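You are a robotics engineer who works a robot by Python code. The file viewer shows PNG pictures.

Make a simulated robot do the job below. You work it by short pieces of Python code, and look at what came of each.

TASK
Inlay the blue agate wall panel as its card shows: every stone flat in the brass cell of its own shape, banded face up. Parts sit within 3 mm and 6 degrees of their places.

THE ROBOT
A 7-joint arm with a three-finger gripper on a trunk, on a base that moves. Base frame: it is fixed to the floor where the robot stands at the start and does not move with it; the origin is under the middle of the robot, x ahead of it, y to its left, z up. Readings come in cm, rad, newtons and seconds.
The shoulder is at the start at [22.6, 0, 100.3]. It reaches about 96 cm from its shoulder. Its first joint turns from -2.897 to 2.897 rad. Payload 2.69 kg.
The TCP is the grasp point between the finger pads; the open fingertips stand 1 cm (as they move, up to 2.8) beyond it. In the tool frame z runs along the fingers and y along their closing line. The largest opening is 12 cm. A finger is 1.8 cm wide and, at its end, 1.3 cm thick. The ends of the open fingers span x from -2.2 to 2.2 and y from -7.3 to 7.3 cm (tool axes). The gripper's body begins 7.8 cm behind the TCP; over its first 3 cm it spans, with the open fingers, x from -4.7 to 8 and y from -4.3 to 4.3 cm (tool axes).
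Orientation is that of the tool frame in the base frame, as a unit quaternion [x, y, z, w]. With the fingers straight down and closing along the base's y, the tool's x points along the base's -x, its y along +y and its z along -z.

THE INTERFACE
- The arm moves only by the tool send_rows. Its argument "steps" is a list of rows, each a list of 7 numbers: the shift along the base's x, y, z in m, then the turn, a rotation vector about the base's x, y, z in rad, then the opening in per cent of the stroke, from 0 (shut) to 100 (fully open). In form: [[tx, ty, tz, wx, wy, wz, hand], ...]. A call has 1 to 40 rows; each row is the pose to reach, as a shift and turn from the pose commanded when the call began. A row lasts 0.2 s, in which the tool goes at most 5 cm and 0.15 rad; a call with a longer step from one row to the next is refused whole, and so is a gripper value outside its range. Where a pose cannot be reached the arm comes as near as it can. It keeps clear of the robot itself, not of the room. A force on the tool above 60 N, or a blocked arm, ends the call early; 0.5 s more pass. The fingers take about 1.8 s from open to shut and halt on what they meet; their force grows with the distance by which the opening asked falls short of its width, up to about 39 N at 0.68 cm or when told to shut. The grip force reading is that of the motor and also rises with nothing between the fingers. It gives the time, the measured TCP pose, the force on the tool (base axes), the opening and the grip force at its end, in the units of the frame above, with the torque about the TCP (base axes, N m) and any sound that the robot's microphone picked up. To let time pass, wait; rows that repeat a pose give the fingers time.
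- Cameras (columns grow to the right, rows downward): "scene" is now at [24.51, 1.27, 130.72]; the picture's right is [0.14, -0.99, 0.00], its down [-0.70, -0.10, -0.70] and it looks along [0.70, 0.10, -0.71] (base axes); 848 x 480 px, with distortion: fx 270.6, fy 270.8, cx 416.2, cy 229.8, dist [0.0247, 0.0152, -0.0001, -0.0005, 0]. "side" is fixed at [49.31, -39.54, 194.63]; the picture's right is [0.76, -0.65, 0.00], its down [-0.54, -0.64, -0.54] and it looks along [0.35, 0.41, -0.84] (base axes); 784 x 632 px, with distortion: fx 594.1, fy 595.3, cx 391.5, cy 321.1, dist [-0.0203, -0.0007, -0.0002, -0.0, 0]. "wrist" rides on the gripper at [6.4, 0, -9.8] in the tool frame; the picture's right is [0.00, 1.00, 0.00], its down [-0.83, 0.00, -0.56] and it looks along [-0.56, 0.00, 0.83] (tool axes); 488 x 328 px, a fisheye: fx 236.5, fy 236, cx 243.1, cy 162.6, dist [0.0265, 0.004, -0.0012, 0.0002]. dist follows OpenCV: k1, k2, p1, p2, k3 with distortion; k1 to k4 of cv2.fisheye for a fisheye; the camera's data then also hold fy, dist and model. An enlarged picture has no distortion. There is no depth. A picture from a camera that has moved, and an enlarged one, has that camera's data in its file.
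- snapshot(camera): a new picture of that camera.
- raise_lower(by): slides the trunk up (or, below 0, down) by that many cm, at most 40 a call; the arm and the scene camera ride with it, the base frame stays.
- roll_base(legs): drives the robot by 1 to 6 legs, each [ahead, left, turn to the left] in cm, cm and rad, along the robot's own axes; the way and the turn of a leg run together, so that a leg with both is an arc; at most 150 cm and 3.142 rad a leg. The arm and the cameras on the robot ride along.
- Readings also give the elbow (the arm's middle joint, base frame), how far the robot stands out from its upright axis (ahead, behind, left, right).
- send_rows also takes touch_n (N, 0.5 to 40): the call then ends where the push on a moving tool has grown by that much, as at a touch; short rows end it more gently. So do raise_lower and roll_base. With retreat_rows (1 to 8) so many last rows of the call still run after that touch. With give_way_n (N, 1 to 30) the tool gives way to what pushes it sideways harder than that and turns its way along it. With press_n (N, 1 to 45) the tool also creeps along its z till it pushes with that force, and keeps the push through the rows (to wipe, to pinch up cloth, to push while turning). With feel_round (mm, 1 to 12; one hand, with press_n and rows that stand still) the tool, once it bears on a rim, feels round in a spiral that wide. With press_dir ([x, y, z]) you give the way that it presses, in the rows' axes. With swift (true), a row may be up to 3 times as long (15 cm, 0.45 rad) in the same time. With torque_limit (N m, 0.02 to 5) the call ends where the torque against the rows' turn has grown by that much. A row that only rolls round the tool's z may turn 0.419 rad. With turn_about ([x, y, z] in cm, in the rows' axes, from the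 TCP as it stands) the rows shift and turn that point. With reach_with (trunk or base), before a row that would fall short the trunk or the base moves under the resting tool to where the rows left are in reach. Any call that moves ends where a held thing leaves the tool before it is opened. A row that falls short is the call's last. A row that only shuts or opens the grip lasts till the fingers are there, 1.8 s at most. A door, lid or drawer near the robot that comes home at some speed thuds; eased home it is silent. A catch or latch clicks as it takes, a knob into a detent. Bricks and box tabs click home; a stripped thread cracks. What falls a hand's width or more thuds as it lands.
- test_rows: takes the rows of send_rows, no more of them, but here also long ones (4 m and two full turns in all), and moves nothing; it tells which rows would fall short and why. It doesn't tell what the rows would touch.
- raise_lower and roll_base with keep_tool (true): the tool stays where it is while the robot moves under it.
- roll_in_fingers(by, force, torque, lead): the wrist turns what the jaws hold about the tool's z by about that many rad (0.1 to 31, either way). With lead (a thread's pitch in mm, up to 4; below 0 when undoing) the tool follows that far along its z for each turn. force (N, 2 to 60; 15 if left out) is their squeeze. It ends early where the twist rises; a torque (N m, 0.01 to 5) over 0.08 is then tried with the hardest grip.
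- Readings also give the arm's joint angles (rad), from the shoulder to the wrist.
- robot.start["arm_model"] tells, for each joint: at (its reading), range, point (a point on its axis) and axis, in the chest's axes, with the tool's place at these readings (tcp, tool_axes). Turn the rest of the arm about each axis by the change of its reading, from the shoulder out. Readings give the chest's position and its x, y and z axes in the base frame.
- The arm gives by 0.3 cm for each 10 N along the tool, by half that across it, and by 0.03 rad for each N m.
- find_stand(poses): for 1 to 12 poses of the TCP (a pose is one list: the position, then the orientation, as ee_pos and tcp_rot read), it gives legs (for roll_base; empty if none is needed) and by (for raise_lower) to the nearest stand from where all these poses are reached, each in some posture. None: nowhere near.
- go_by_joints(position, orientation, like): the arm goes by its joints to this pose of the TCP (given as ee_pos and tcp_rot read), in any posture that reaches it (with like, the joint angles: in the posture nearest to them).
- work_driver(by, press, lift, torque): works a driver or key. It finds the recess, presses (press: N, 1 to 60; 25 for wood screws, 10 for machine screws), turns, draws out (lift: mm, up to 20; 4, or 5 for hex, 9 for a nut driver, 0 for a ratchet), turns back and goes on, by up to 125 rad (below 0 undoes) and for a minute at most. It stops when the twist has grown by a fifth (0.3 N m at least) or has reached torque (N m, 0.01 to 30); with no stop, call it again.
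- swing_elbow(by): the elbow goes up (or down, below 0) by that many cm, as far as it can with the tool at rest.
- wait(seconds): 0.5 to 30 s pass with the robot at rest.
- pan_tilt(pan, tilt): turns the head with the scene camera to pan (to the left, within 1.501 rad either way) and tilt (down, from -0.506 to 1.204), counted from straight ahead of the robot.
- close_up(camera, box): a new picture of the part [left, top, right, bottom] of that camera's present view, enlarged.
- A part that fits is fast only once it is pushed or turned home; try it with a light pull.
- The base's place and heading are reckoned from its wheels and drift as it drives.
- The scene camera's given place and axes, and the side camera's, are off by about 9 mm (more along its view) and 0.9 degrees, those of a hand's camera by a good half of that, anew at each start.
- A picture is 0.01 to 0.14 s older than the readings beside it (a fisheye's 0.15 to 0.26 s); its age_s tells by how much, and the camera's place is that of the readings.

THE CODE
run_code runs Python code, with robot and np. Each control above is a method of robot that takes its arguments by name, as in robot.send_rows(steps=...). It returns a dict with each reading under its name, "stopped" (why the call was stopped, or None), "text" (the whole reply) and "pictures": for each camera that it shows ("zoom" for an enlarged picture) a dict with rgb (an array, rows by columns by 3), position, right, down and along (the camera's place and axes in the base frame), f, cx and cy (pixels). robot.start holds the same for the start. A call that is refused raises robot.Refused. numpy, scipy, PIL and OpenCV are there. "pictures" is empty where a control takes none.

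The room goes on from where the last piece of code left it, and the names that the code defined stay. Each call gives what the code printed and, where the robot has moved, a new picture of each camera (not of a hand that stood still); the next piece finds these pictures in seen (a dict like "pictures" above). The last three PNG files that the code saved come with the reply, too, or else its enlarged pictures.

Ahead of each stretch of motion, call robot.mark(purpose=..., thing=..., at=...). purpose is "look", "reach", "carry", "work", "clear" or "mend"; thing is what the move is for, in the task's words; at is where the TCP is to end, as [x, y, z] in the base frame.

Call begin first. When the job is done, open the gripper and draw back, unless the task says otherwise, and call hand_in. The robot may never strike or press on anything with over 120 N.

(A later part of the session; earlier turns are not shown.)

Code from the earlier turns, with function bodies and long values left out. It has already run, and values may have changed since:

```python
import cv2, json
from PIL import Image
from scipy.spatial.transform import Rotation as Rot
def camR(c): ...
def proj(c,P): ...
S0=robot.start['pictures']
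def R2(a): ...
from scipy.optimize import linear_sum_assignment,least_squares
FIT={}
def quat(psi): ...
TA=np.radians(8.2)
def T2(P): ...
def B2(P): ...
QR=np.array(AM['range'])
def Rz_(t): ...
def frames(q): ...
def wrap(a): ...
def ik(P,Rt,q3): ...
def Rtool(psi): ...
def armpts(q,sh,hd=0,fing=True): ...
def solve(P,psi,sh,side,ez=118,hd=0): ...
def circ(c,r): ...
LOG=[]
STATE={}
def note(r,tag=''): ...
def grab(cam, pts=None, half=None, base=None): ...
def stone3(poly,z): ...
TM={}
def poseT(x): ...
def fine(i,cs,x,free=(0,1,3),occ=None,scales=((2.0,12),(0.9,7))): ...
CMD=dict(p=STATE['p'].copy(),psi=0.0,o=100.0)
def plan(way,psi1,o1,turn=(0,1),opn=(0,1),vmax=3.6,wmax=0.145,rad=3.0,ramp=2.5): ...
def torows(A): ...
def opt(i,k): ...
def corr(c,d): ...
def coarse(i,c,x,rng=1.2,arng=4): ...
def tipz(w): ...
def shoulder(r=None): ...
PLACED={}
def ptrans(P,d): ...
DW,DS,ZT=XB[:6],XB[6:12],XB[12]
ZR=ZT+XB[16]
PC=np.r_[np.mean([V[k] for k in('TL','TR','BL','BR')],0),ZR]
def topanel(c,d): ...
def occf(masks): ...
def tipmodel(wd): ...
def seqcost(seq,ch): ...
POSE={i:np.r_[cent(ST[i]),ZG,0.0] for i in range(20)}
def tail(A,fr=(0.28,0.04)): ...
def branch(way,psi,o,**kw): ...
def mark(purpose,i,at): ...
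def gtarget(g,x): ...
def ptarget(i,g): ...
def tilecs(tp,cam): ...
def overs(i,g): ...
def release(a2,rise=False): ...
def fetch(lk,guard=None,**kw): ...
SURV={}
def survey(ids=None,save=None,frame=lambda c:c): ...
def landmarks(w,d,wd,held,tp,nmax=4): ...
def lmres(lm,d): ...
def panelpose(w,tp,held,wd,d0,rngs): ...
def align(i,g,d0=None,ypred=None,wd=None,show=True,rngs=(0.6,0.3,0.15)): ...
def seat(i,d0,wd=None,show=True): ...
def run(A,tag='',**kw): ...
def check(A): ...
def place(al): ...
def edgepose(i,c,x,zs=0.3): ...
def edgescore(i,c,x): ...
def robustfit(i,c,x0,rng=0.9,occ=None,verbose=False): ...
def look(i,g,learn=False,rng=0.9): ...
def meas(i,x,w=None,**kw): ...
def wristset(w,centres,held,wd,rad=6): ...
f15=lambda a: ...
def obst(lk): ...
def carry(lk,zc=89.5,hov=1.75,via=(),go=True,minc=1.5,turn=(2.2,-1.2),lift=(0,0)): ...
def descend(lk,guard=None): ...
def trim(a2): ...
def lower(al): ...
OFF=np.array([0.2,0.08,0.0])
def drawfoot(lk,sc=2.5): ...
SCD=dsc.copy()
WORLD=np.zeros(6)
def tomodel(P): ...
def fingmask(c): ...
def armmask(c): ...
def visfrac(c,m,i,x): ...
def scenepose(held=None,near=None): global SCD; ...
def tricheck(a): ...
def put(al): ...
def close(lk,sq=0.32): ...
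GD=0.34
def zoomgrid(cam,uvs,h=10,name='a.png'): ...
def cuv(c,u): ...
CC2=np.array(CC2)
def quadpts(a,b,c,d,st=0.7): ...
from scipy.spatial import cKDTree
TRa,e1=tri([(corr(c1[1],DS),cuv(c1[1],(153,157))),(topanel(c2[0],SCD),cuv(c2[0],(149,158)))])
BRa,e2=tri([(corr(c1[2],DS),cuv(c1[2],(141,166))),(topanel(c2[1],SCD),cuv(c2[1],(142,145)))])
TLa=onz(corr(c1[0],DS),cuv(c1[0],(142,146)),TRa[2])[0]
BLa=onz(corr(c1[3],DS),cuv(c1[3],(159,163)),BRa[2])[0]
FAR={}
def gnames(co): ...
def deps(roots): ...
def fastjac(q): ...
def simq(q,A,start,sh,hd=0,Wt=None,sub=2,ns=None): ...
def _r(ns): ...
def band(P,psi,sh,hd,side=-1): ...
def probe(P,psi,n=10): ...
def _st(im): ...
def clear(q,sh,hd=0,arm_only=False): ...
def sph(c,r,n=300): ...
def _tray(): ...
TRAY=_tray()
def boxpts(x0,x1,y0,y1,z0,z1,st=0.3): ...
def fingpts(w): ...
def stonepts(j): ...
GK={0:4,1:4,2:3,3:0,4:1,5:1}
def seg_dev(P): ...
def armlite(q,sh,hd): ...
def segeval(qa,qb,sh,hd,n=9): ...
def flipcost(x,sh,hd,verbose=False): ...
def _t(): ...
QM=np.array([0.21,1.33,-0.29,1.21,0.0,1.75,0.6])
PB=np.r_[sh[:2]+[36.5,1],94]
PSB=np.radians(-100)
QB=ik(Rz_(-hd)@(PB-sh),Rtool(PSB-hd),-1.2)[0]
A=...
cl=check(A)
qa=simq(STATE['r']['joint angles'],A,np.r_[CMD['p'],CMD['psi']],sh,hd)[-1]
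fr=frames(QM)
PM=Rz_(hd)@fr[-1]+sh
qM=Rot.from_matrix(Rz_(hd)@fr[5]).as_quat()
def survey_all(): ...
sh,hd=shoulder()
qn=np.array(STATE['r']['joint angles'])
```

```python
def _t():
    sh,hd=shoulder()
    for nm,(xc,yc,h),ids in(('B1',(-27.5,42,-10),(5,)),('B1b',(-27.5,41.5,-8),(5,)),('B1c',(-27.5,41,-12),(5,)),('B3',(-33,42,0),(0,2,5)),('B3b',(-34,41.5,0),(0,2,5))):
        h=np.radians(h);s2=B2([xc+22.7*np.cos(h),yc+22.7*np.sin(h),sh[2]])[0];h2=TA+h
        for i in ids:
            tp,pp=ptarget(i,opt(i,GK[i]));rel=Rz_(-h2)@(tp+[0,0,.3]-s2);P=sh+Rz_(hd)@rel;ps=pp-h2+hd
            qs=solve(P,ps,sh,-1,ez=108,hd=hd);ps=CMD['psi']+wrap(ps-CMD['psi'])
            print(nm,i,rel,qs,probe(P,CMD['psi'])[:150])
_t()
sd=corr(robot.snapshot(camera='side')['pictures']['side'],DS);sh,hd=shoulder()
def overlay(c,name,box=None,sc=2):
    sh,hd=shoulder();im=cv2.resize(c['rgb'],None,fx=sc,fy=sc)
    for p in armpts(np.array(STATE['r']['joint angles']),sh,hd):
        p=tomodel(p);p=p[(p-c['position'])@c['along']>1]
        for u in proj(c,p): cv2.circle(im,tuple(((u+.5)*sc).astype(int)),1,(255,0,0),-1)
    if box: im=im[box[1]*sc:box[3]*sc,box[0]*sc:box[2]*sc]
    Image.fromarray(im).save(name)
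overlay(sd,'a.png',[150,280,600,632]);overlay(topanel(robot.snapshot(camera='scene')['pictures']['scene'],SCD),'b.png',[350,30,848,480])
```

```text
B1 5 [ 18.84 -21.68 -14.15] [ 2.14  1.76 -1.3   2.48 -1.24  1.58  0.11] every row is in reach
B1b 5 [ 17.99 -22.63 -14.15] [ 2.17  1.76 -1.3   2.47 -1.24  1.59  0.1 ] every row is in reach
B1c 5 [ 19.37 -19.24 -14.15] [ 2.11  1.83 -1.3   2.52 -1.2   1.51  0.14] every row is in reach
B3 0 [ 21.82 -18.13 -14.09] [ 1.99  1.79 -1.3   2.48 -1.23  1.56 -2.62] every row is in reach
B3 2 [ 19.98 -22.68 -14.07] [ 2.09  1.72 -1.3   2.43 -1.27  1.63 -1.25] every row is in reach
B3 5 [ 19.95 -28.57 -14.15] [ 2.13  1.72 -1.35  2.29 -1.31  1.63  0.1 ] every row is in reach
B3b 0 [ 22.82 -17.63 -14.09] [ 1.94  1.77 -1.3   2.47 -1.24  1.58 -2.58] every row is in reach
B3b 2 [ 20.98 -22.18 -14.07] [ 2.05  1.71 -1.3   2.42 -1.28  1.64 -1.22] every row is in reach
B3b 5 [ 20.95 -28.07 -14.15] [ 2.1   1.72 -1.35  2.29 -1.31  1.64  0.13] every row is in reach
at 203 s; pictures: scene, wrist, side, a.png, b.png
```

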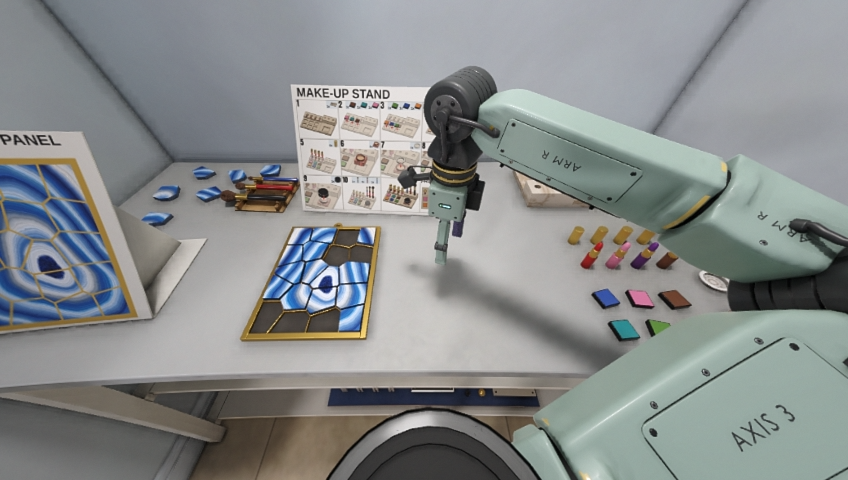

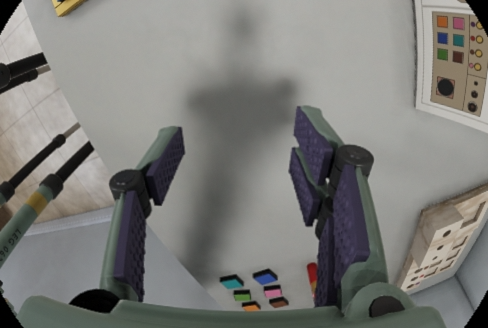

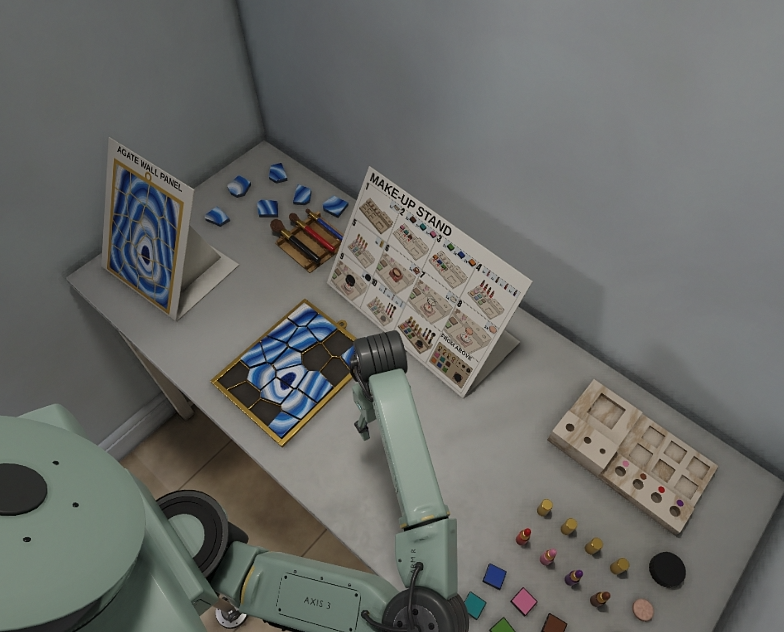

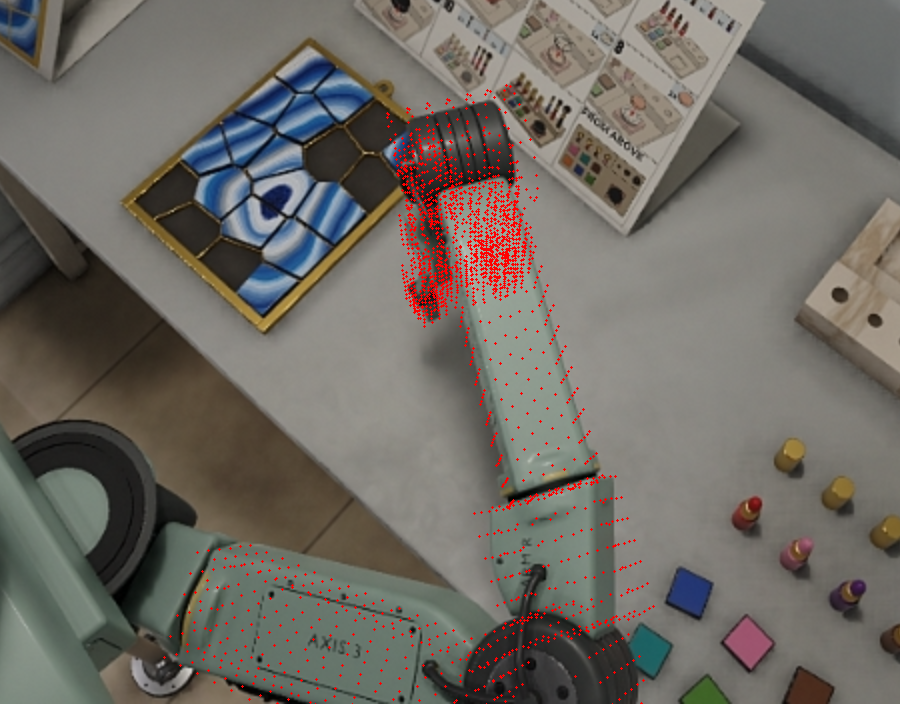

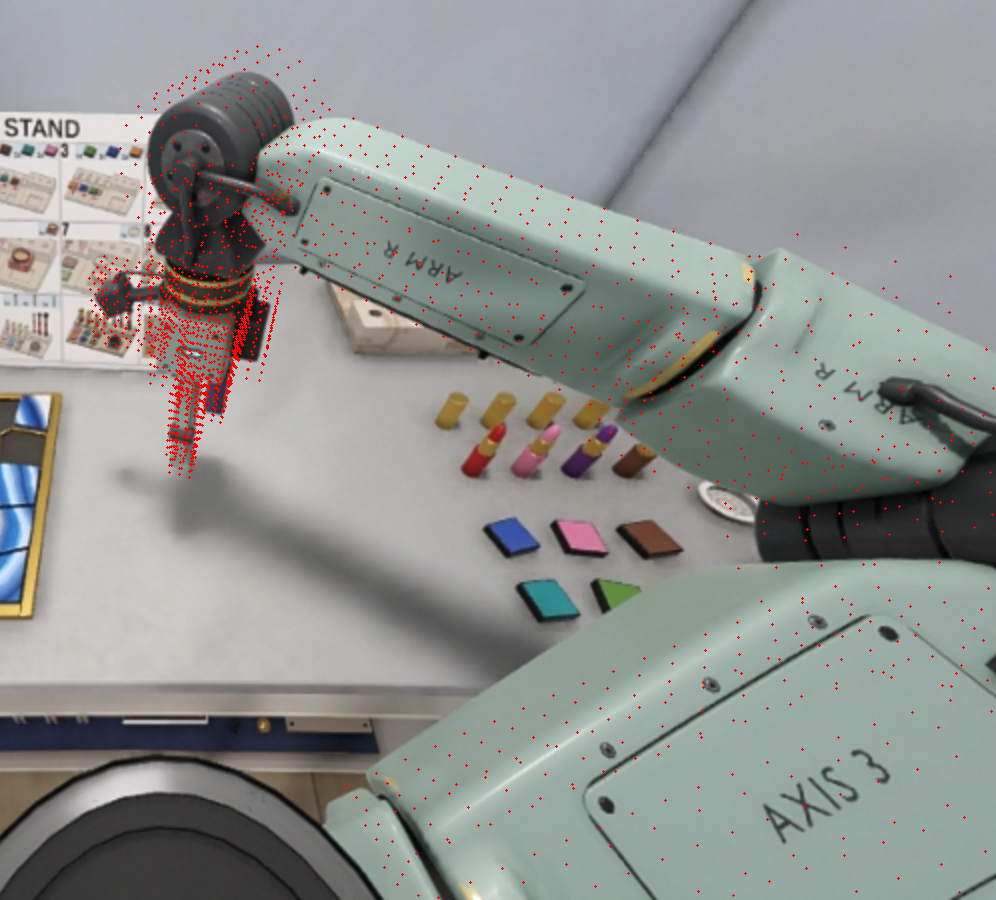

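```python
sp=scenepose();cA=topanel(sp[0],SCD);RcA=camR(sp[0]);DSC=np.r_[RcA@(cA['position']-np.array(sp[0]['position'])),Rot.from_matrix(camR(cA)@RcA.T).as_rotvec()];print(SCD,DSC,np.degrees(DSC[3:]),sp[1:])
POSEM={i:POSE[i].copy() for i in range(6)}
for i in range(6): POSEM[i][:2]=FAR[i][0][0][1][:2]
def legto(xc,yc,h):
    x,y,t=STATE['r']['robot x, y, heading'];c=ptrans(B2([xc,yc,0]),WORLD*[1,1,0,0,0,1])[0];h=TA+np.radians(h)+WORLD[5];dt=h-t
    d=R2(-t)@(c[:2]-[x,y]);d=R2(-dt/2)@d*((dt/2)/np.sin(dt/2) if abs(dt)>1e-6 else 1)
    return [float(d[0]),float(d[1]),float(dt)],c,h
leg,cB,hB=legto(-27.5,41.6,-9.5);print(leg,cB,hB)
def ridecheck(cB,hB):
    x,y,t=STATE['r']['robot x, y, heading'];sh,hd=shoulder();qn=np.array(STATE['r']['joint angles']);out=[]
    for f in np.linspace(0,1,12):
        c=np.array([x,y])*(1-f)+cB[:2]*f;h=t+(hB-t)*f;s=np.r_[c+R2(h-t)@(sh[:2]-[x,y]),sh[2]];out.append(clear(qn,s,h))
    return np.array(out).min(0),Rz_(h)@frames(qn)[-1]+s
cl,Pend=ridecheck(cB,hB);print(cl,Pend,T2(Pend))
assert cl[0]>5
mark('reach',4,Pend)
r=note(robot.roll_base(legs=[leg]),'roll B1');print(r['text'][:60],r['robot x, y, heading'],r['stands out'])
```

```text
[-0.27 -0.45  0.77 -0.   -0.   -0.01] [-0.01  0.17  0.95  0.    0.01  0.  ] [0.12 0.4  0.03] (np.float64(0.004992066171436632), 5)
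[4.0301956380216115, 44.26757745557511, -0.024689280275926317] [21.85 37.25  0.  ] -0.022689280275926316
[ 7.36 29.96] [81.12 36.69 93.88] [[31.08 32.59 93.88]]
roll B1 t 206.6 p [81.15, 36.7, 93.92] psi -101.61 tilt [-0.09 -0.07] w 6.38 gf 0.0 F [1.4, 0.5, -0.3] stop None
   q [1.107, 1.813, -1.203, 2.155, -1.162, 1.731, -0.269] elbow [62.08, 6.8, 110.56] chest [34.51, 36.83, 100.48]
clock: 206.6
ee_pos: [81.15, 36.7, 93.92]
tcp_rot: [0.775, 0 [21.93, 37.09, -0.027] [64.7, 30.6, 30.6, 35.9]
at 207 s; pictures: scene, wrist, side, 974_zoom.png, 975_zoom.png, 976_zoom.png
```

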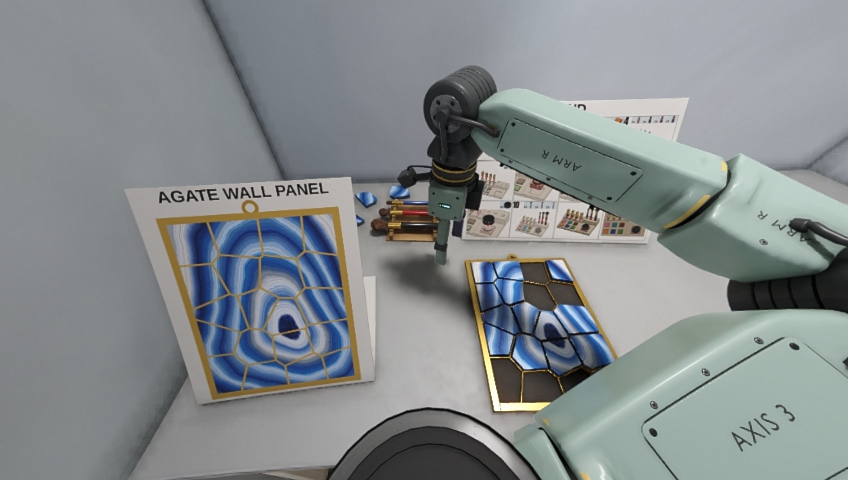

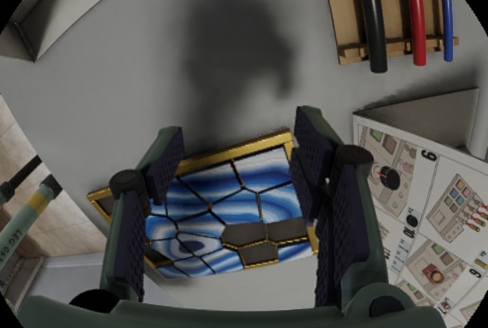

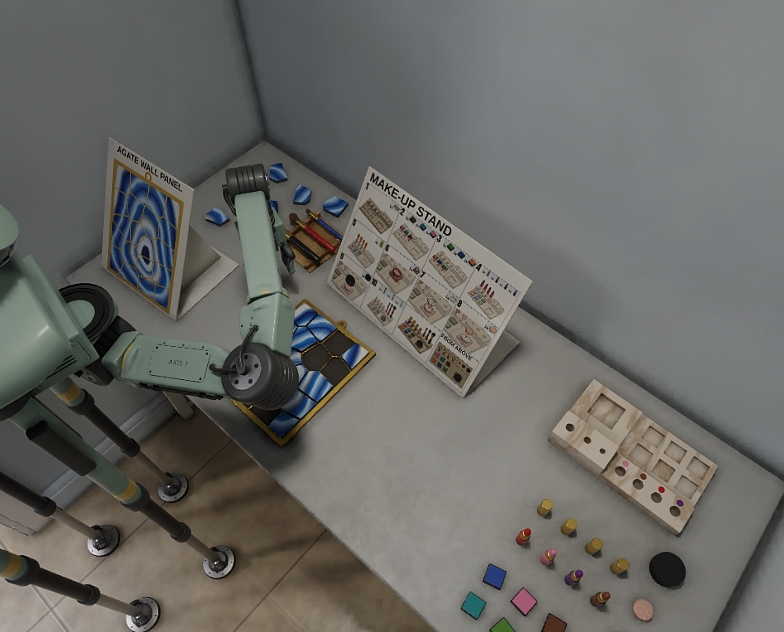

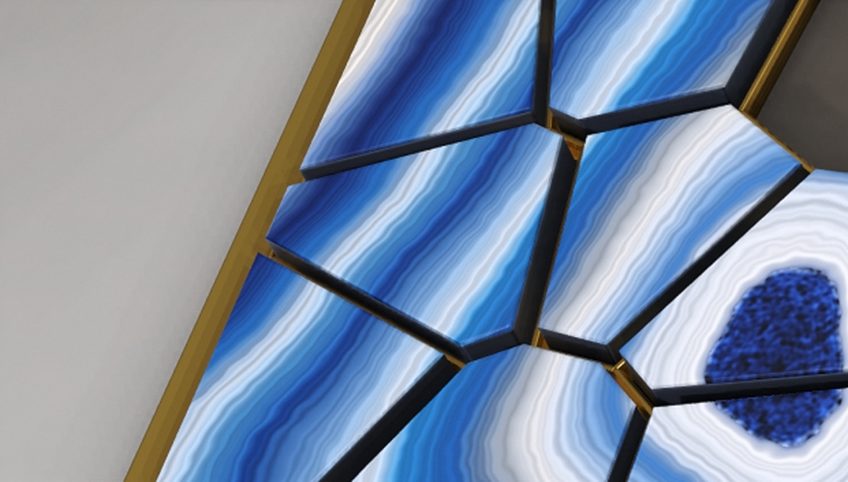

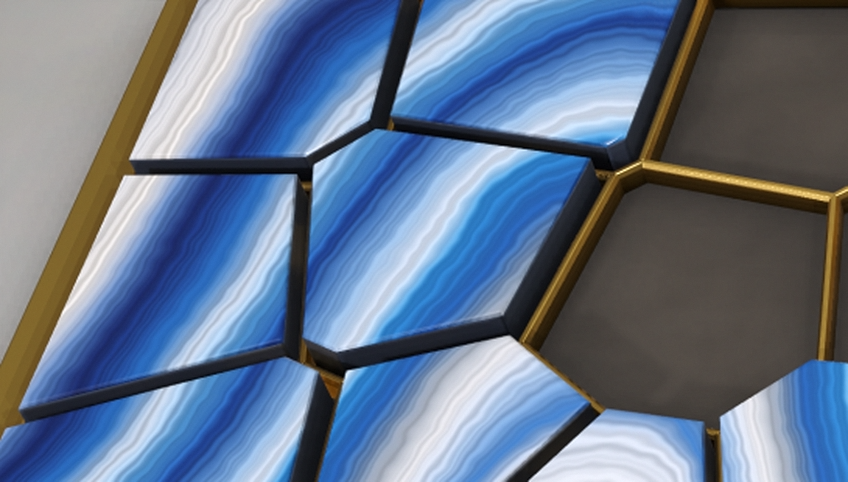

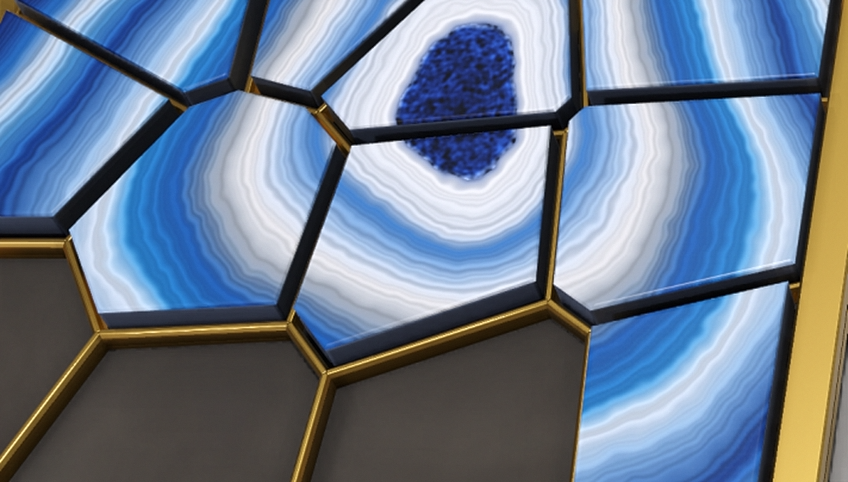

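```python
def setscd(base,cm):
    global SCD
    Q=camR(base).T@camR(cm);SCD=np.r_[np.array(base['position'])-PC-(cm['position']-PC)@Q.T,Rot.from_matrix(Q).as_rotvec()]
def resetcmd():
    CMD.update(p=STATE['p']-OFF,psi=CMD['psi']+wrap(STATE['psi']-CMD['psi']));LOG[-1]['cmd']=dict(CMD)
def localize(held=None,far=(),rng=1.5,pts=()):
    global WORLD
    base=robot.snapshot(camera='scene')['pictures']['scene'];d0=WORLD.copy()
    for rep,rg in enumerate((rng,0.4)):
        bm=topanel(corr(base,DSC),WORLD);m0=armmask(bm);lm=[]
        refs={j:SURV[j] for j in SURV};refs.update({j:np.r_[FAR[j][1],0] for j in far})
        for j,xr in refs.items():
            if visfrac(bm,m0,j,xr)<0.8: continue
            q=corr(grab('scene',stone3(xr[:2]+circ(0,5.5),xr[2]),base=bm),DSC);c=topanel(q,WORLD);m=armmask(c)
            x=coarse(j,c,xr,rng=rg,arng=0);x,s=fine(j,c,x,occ=occf([(c,m)]))
            if s>0.8:
                R,t=poseT(x);Rm,tm=poseT(xr);pl=stone3(TM[j]['poly'][:3]*0.6,0);lm.append((j,q,proj(c,pl@R.T+t),pl@Rm.T+tm,s))
        lm+=list(pts)
        sig=np.array([3,3,.15,.002,.002,.03]);o=least_squares(lambda d:np.r_[lmres(lm,d)/0.04,(d-d0*[1,1,0,0,0,1])/sig],WORLD,loss='soft_l1');WORLD=o.x
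        print([l[0] for l in lm],'rms %.3f'%np.sqrt(np.mean(lmres(lm,WORLD)**2)),'WORLD',WORLD[:3],np.degrees(WORLD[3:]))
    setscd(base,topanel(corr(base,DSC),WORLD));return base
OFF=np.array([0.15,-0.08,0.0]);resetcmd()
base=localize(far=(2,3))
cm=topanel(corr(base,DSC),WORLD);KP=np.array([TLa,TRa,BRa,BLa,CC2[1],CC2[2]]);uvs=proj(cm,KP);print(uvs)
c2,i2=zoomgrid('scene',uvs,8)
for k,(c_,P_) in enumerate(zip(c2,KP)):
    H_,W_=c_['rgb'].shape[:2];u_=(proj(topanel(corr(c_,DSC),WORLD),P_)[0]+.5)*[300/W_,300/H_]-.5;cv2.circle(i2,(int(u_[0]+300*k+.5),int(u_[1]+.5)),2,(255,0,0),-1)
Image.fromarray(np.vstack([i2[:,:900],i2[:,900:]])).save('a.png')
```

```text
[19, 10, 8, 13, 9, 6, 16, 15, 17, 11, 7, 12, 14, 2] rms 0.017 WORLD [-0.3  -0.04  0.22] [-0.05  0.05 -0.07]
[19, 10, 8, 13, 9, 6, 16, 15, 17, 11, 7, 12, 14, 2] rms 0.013 WORLD [-0.31 -0.04  0.23] [-0.05  0.04 -0.07]
[[123.55 188.36]
 [350.05 176.52]
 [374.66 380.48]
 [198.19 405.08]
 [688.81  97.36]
 [647.46 243.65]]
at 207 s; pictures: a.png
```

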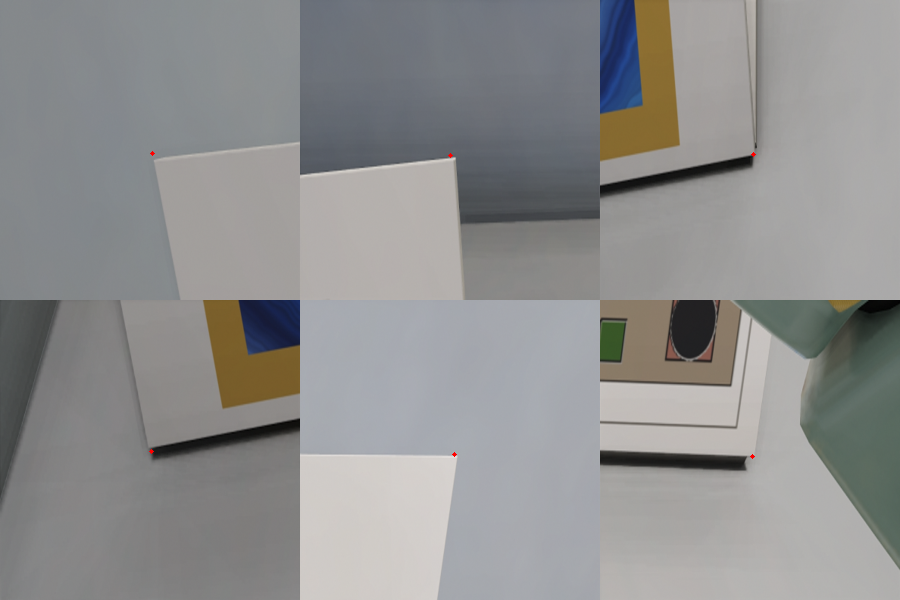

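```python
WORLD=WORLD*[1,1,0,0,0,1];DP=WORLD+[-0.05,-0.05,0.1,0,0,0]
def shiftposes():
    for i in range(6):
        if i not in PLACED: POSE[i]=np.r_[ptrans(POSEM[i][None,:3],WORLD)[0],POSEM[i][3]+WORLD[5]]
shiftposes();TRT=cKDTree(TRAY);HELD=[None]
def dense(A,n=3):
    B=np.vstack([np.r_[CMD['p'],CMD['psi'],CMD['o']],A]);t=np.arange(1,len(A)*n+1)/n;return np.stack([np.interp(t,np.arange(len(B)),B[:,k]) for k in range(5)],1)
def lowclear(A):
    out=[]
    for a in dense(A):
        w=a[4]*0.12;P=fingpts(w)[::5]
        if HELD[0] is not None:
            i,g=HELD[0];E=np.vstack([np.linspace(p,q,8) for p,q in zip(TM[i]['poly'],np.roll(TM[i]['poly'],-1,0))]+[TM[i]['poly']*.5])-g['off'];P=np.vstack([P,np.c_[E@R2(g['psi'])*[-1,1],np.full(len(E),tipz(g['w'])-GD+1.2)]])
        out.append(TRT.query(tomodel(P@Rtool(a[3]).T+a[:3]+OFF))[0].min())
    return np.array(out)
def check(A):
    sh,hd=shoulder();Q=simq(STATE['r']['joint angles'],dense(A,2),np.r_[CMD['p'],CMD['psi']],sh-OFF,hd,sub=1)
    cl=np.array([clear(q,sh,hd) for q in Q]);lim=np.minimum(Q-QR[:,0],QR[:,1]-Q).min(0);lc=lowclear(A);STATE['chk']=(cl[1::2],lc[2::3],Q[1::2])
    t=robot.test_rows(steps=[[float(x) for x in a] for a in torows(A[:40])])['text']
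    print('   pred q',Q[-1],'min card %.1f wall %.1f tray %.1f'%(*cl.min(0),lc.min()),'q1max %.2f'%Q[:,0].max(),'limits',lim,'|',t[:200])
    return np.r_[min(cl[:,0].min(),lc.min()+0.3,cl[:,1].min()+1.0),cl[:,1].min()]*(1 if t.startswith('every row is in reach') else 0)
def W2(x,y,z): return ptrans(B2([x,y,z]),WORLD)[0]-OFF
def showchk(A):
    cl,lc,Q=STATE['chk'];print(np.c_[T2(tomodel(A[:,:3]+OFF)),np.degrees(A[:,3]),cl,lc,Q[:,[1,2,6]]].round(1))
def approach(i,k,zc=89.5,hov=3.2,gap=1.3,via=(),go=True,minc=1.5,z0=None,turn=(1.5,-1.5),rad=2):
    HELD[0]=None;g=opt(i,k);tg,psi=gtarget(g,POSE[i]);tg=tg-OFF
    way=([[*CMD['p'][:2],max(z0 or 89.5,CMD['p'][2]+1.5)]] if CMD['p'][2]<91 else [])+[*via,[*tg[:2],max(zc,tg[2]+hov+1.2)],tg+[0,0,hov]]
    A=tail(branch(way,psi,(g['w']+gap)/12*100,turn=turn,opn=(1.5,-1.5),rad=rad,wmax=0.149,ramp=1.5))
    cl=check(A)
    if not go or cl[0]<minc: print('NOT RUN',len(A));return A
    mark('reach',i,tg);r=run(A,'approach%d'%i);print('   real clearance',np.round(clear(np.array(r['joint angles']),*shoulder()),1));return look(i,g)
A=approach(4,1,zc=92,via=[W2(42,43,93)],go=False);showchk(A)
```

```text
pred q [ 0.31  1.84 -1.55  1.53 -1.3   1.6   0.21] min card 7.6 wall 12.2 tray 2.8 q1max 1.08 limits [1.78 0.27 1.02 0.43 1.56 0.29 2.74] | every row is in reach
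NOT RUN 12
[[  32.6   33.8   93.8 -101.6    7.8   28.4    8.4    1.8   -1.2   -0.3]
 [  35.    36.2   93.6 -103.     8.1   26.     7.1    1.8   -1.3   -0.2]
 [  37.5   38.5   93.4 -106.1    8.2   23.6    5.9    1.9   -1.3   -0.1]
 [  39.9   40.9   93.2 -109.2    9.    21.2    5.3    1.9   -1.4   -0.1]
 [  42.1   43.5   93.  -112.3   10.    19.     5.     1.9   -1.4   -0. ]
 [  43.8   46.4   92.7 -115.4   11.    17.3    4.5    1.9   -1.4    0. ]
 [  45.4   49.4   92.4 -118.5   11.1   15.4    4.1    1.9   -1.5    0.1]
 [  47.    52.4   92.2 -121.6   10.9   13.5    4.4    1.9   -1.5    0.2]
 [  48.1   54.5   90.4 -123.    10.7   12.2    3.9    1.9   -1.5    0.2]
 [  48.1   54.5   89.2 -123.    10.8   12.2    3.1    1.8   -1.5    0.2]
 [  48.1   54.5   88.7 -123.    10.9   12.2    2.9    1.8   -1.5    0.2]
 [  48.1   54.5   88.7 -123.    10.9   12.2    2.8    1.8   -1.6    0.2]]
at 207 s; pictures: scene, wrist, side
```

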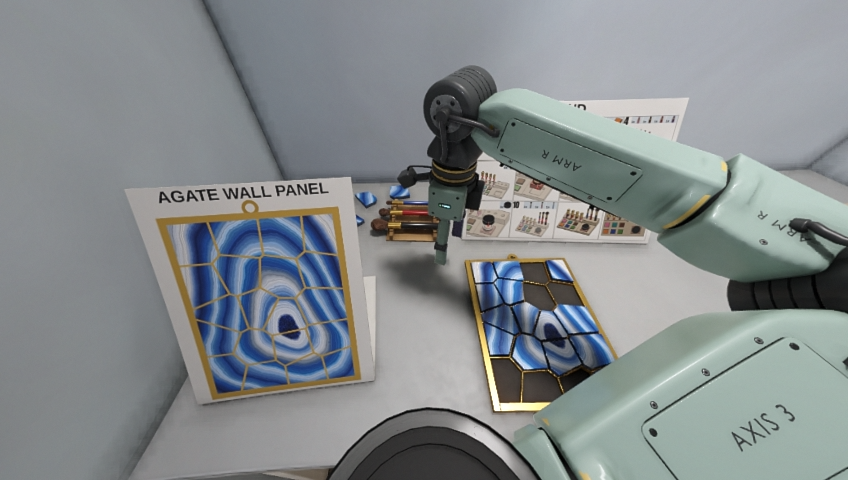

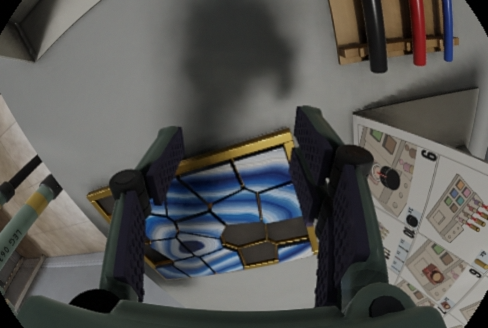

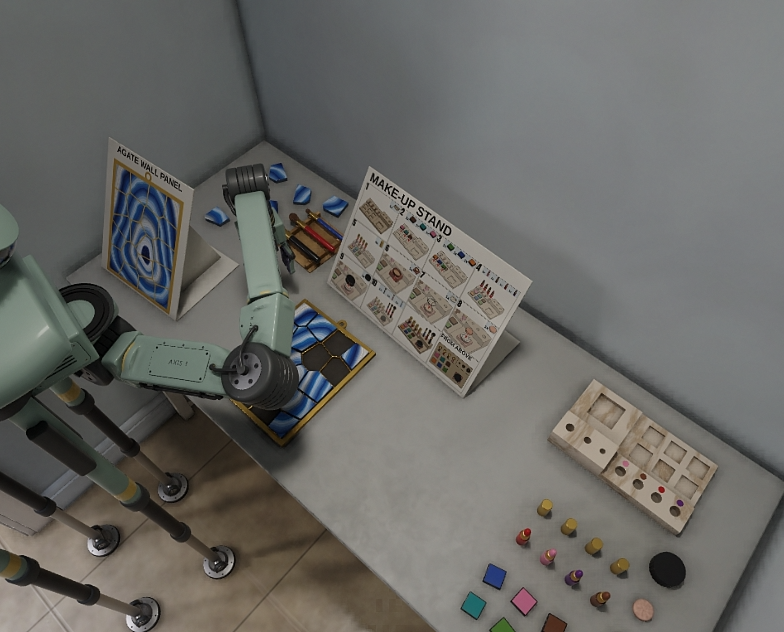

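```python
lk=approach(4,1,zc=92,via=[W2(42,43,93)]);drawfoot(lk)
```

```text
pred q [ 0.31  1.84 -1.55  1.53 -1.3   1.6   0.21] min card 7.6 wall 12.2 tray 2.8 q1max 1.08 limits [1.78 0.27 1.02 0.43 1.56 0.29 2.74] | every row is in reach
approach4 (12 rows) t 209.3 p [94.57, 60.56, 88.66] psi -123.03 tilt [ 0.01 -0.26] w 6.38 gf 0.1 F [-0.9, -0.1, -1.1] stop None
   q [0.311, 1.861, -1.571, 1.534, -1.283, 1.587, 0.202] elbow [78.0, 28.08, 111.0] chest [34.53, 36.74, 100.52]
   real clearance [10.8 12.4]
   fit: edge-only pose differs by [0.01 0.07 0.09] -0.21 deg edge score 0.57
   look 4 s 0.67 moved [-0.14  0.07 -0.03] -0.16 delta [-0.04  0.2  -3.39] in tool [ 0.17 -0.16  3.39] yaw -0.11
at 209 s; pictures: scene, wrist, side, l.png, b.png
```

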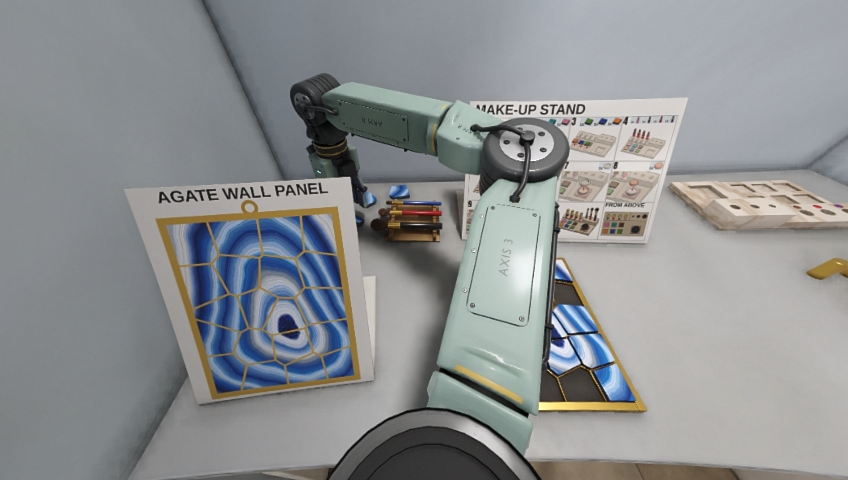

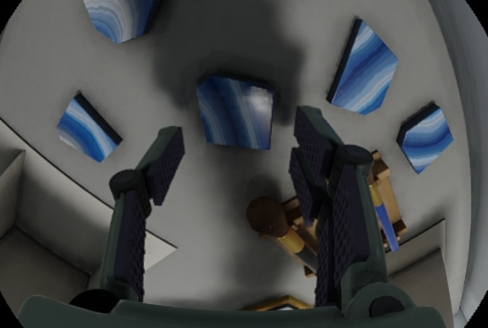

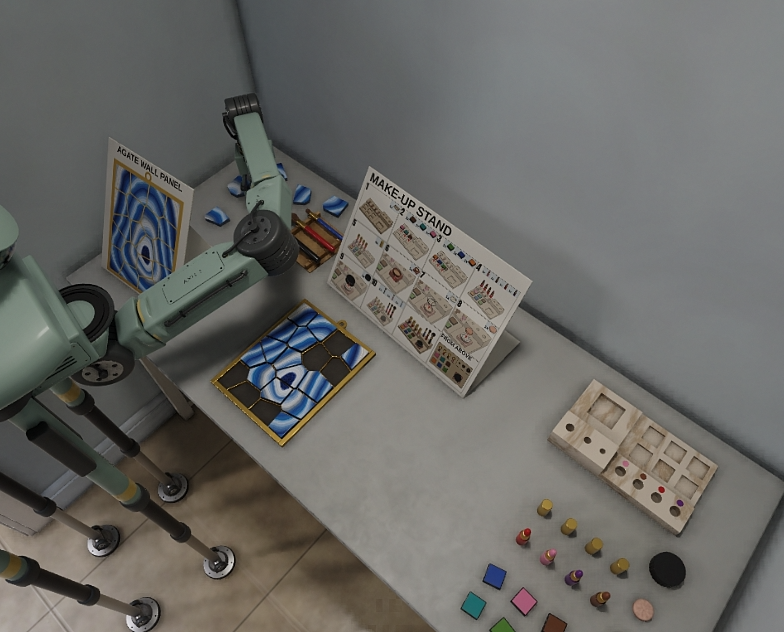

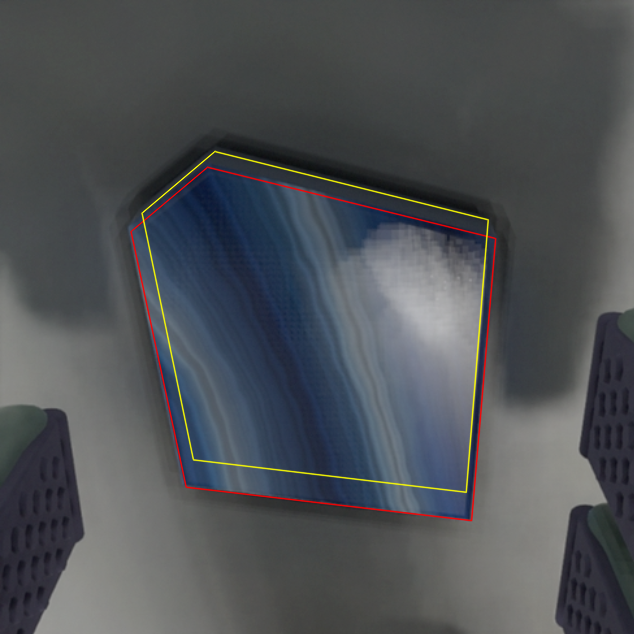

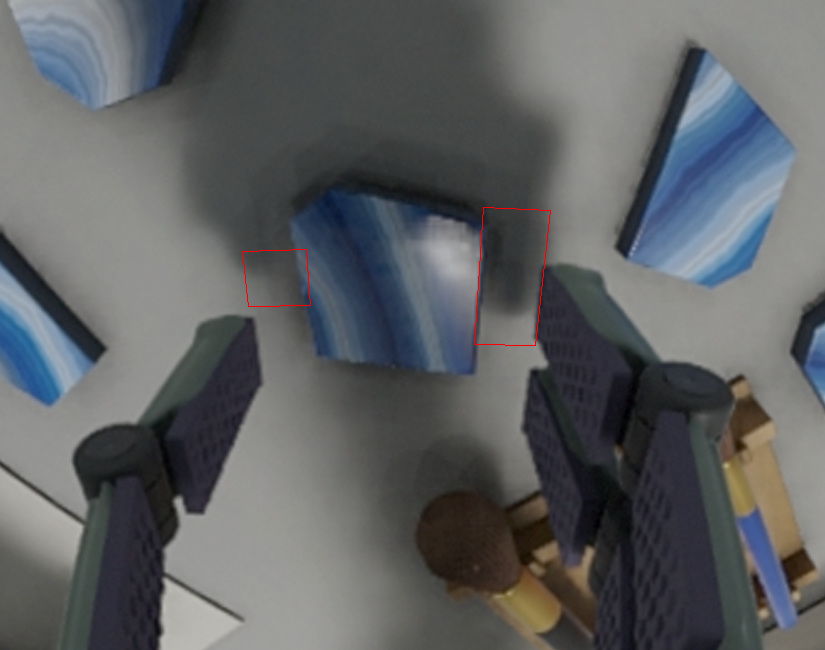

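```python
lk['s']=0.8;lk2=descend(lk)
```

```text
down4 (5 rows) t 210.5 p [94.49, 60.71, 85.44] psi -123.03 tilt [ 0.01 -0.26] w 6.38 gf 0.1 F [-0.1, 0.2, 0.0] stop None
   q [0.311, 1.82, -1.611, 1.56, -1.323, 1.539, 0.218] elbow [78.46, 28.18, 109.49] chest [34.53, 36.74, 100.52]
   fit: edge-only pose differs by [-0.01  0.03  0.04] -0.12 deg edge score 0.70
   look 4 s 0.87 moved [0.03 0.   0.06] 0.13 delta [0.04 0.15 0.08] in tool [ 0.15 -0.05 -0.08] yaw -0.03
at 211 s; pictures: scene, wrist, side, l.png
```

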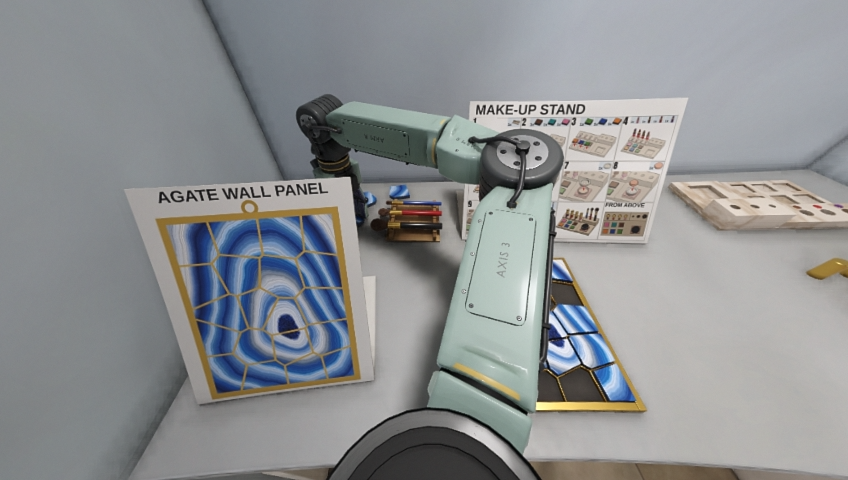

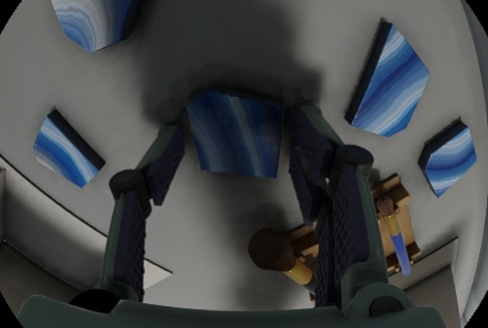

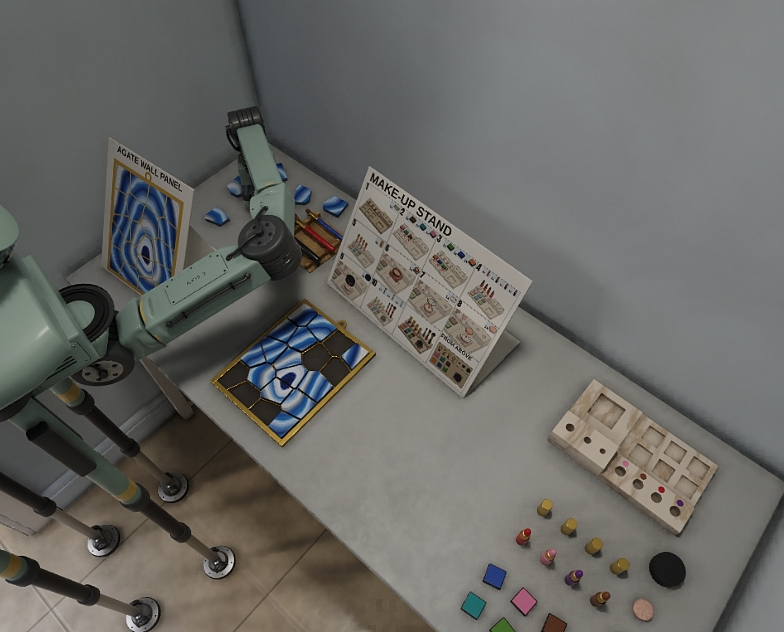

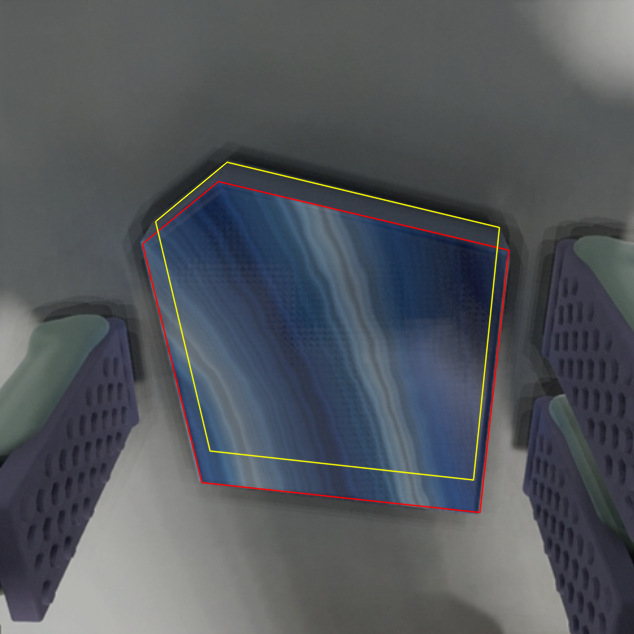

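```python
def carry(lk,zc=92.5,hov=1.75,via=(),go=True,minc=1.5,turn=(2.2,-1.2),lift=(0,0),zend=90,rad=2):
    i,g=lk['i'],lk['g'];HELD[0]=(i,g);tg,psi=ptarget(i,g);lf=np.array(lift,float)
    way=[[*(CMD['p'][:2]+lf),zc],*via,[*tg[:2],max(zend,tg[2]+hov+1.5)],tg+[0,0,hov]]
    A=tail(branch(way,psi,CMD['o'],turn=turn,rad=rad,wmax=0.149,ramp=1.5));A=np.vstack([[*(CMD['p']+np.r_[lf*0.2/(zc-CMD['p'][2]),0.2]),CMD['psi'],CMD['o']],A])
    cl=check(A)
    if not go or cl[0]<minc: print('NOT RUN',len(A));return A
    mark('carry',i,tg)
    if len(A)>40:
        k=min(40,len(A)-3);r=run(A[:k],'carry%d'%i);assert r['stopped'] is None;A=A[k:]
    r=run(A,'carry%d'%i);assert r['stopped'] is None and r['grasp_force']>5
    return align(i,g)
def grip(lk):
    lk=dict(lk);d=lk['dl'].copy()
    if -0.15<d[2]<0.12: d[2]=-0.05
    lk['dl']=d;r=close(lk);assert r['grasp_force']>6 and abs(r['grip_width']-lk['g']['w'])<0.3,(r['grasp_force'],r['grip_width'])
grip(lk2)
al=carry(lk2,via=[W2(38,38,92.3)])
if isinstance(al,dict): al=tricheck(al)
else: showchk(al)
```

```text
close4 (w 5.06) (1 rows) t 211.7 p [94.49, 60.73, 85.46] psi -123.03 tilt [ 0.01 -0.26] w 5.04 gf 14.7 F [0.6, 0.1, 0.0] stop None
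   q [0.311, 1.82, -1.609, 1.56, -1.323, 1.539, 0.22] elbow [78.61, 28.18, 109.17] chest [34.52, 36.75, 100.52]
   pred q [ 1.63  1.73 -1.37  2.06 -1.34  1.67  0.28] min card 5.7 wall 12.2 tray 2.6 q1max 1.63 limits [1.23 0.26 0.96 0.46 1.53 0.31 2.51] | every row is in reach
carry4 (21 rows) t 216.3 p [78.66, 12.37, 87.96] psi -172.09 tilt [-0.11 -0.12] w 5.04 gf 14.6 F [0.2, -0.4, -0.8] stop None
   q [1.644, 1.791, -1.4, 2.053, -1.299, 1.618, 0.265] elbow [44.47, 1.06, 108.88] chest [34.47, 36.71, 100.47]
   fit: edge-only pose differs by [0.02 0.03 0.08] -0.51 deg edge score 0.55
   landmarks [8, 11, 9] rms 0.021 ribs 89
   stone s 0.92 in tool [ 0.14 -0.02  2.37] yaw -0.03 tilt [0.57 0.04] depth 0.37 edges +0.04 +0.06 -0.02 -0.02 -0.11 +0.00 +0.16 +0.03 +0.05
   panel [-0.26 -0.05  0.08] [-0.17  0.03  0.08] n 113 rms 0.022 sd mm [0.1 0.1 0.2] => delta [ 0.05  0.27 -1.88] yaw 0.32
      scene 0.5 (rms 0.008 n5) s 0.87 at this height: [-0.03  0.32] -0.03
      wrist s 0.92 at this height: [0.04 0.27] 0.28
   combined delta [ 0.01  0.28 -1.93] yaw 0.19
at 216 s; pictures: scene, wrist, side, a.png
```

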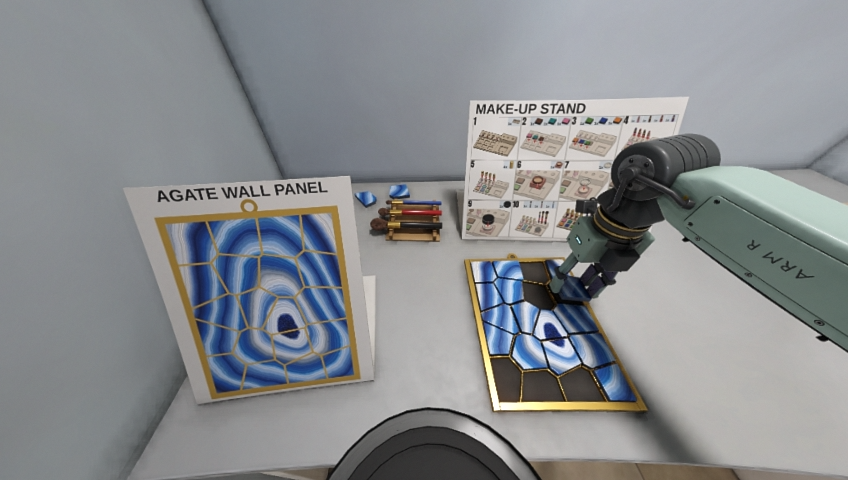

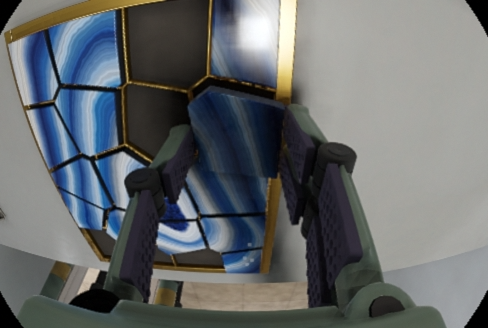

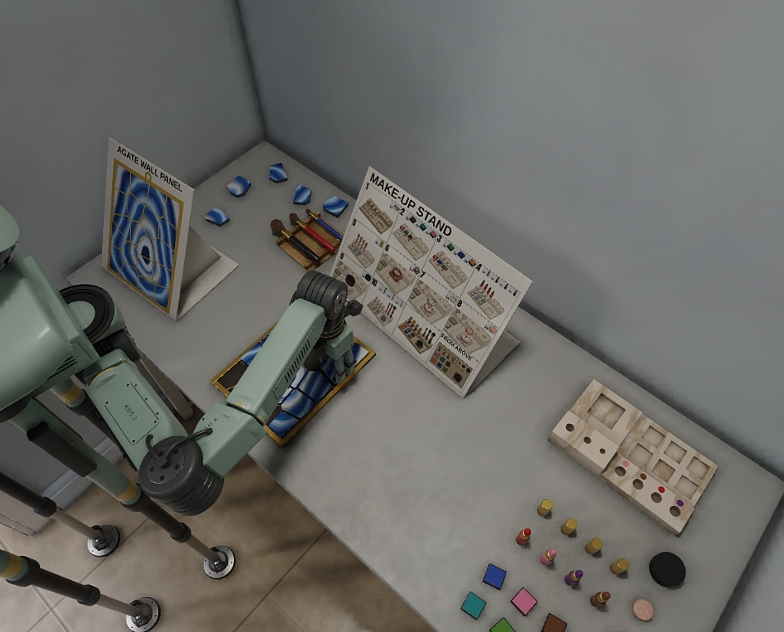

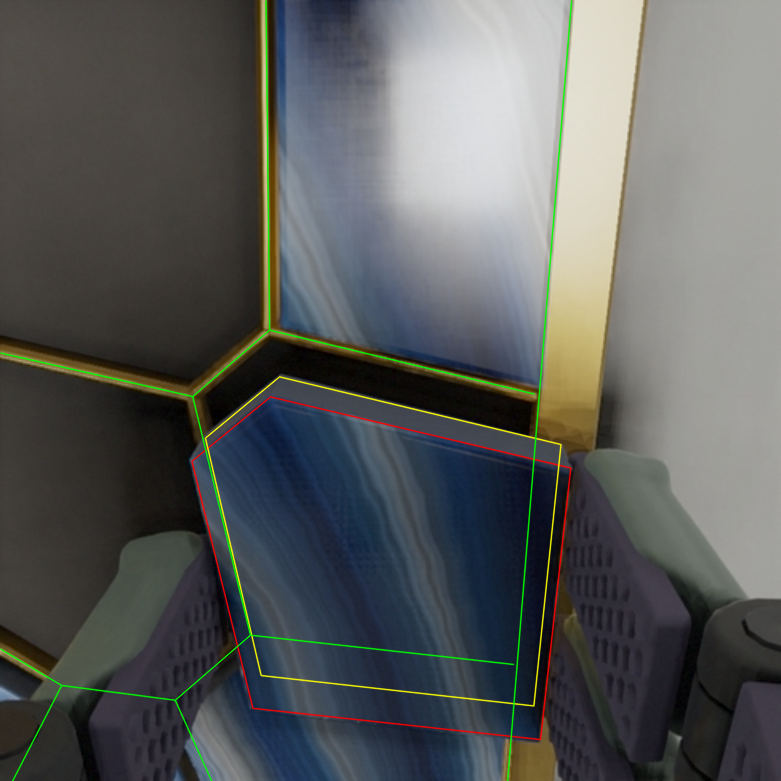

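```python
se=put(al)
```

```text
fingers over [] stop 0.18 above the seat
lower4 (7 rows) t 217.9 p [78.87, 12.47, 86.35] psi -171.51 tilt [-0.11 -0.01] w 5.04 gf 15.2 F [0.0, 0.6, -1.4] stop None
   q [1.639, 1.772, -1.435, 2.068, -1.33, 1.595, 0.271] elbow [44.73, 1.19, 107.98] chest [34.47, 36.71, 100.47]
   fit: edge-only pose differs by [0.07 0.05 0.19] -0.43 deg edge score 0.64
   landmarks [8, 11, 9] rms 0.029 ribs 73
   stone s 0.92 in tool [ 0.15 -0.02  2.38] yaw -0.01 tilt [0.6  0.12] depth 0.37 edges +0.05 +0.08 -0.01 -0.01 +0.07 +0.00 +0.14 +0.02 +0.01
   panel [-0.21 -0.07  0.21] [-0.15  0.23  0.15] n 97 rms 0.022 sd mm [0.11 0.18 0.23] => delta [ 0.02 -0.   -0.11] yaw -0.00
      scene 0.5 (rms 0.005 n5) s 0.89 at this height: [-0.11  0.1 ] -0.52
      wrist s 0.92 at this height: [ 0.02 -0.  ] -0.04
   combined delta [-0.04  0.03 -0.21] yaw -0.19
release4 (1 rows) t 218.8 p [78.88, 12.48, 86.31] psi -171.51 tilt [-0.11 -0.01] w 5.86 gf 0.1 F [0.8, -0.6, 0.2] stop None
   q [1.639, 1.772, -1.435, 2.068, -1.33, 1.595, 0.271] elbow [44.73, 1.19, 107.98] chest [34.47, 36.71, 100.47]
at 219 s; pictures: scene, wrist, side, a.png
```

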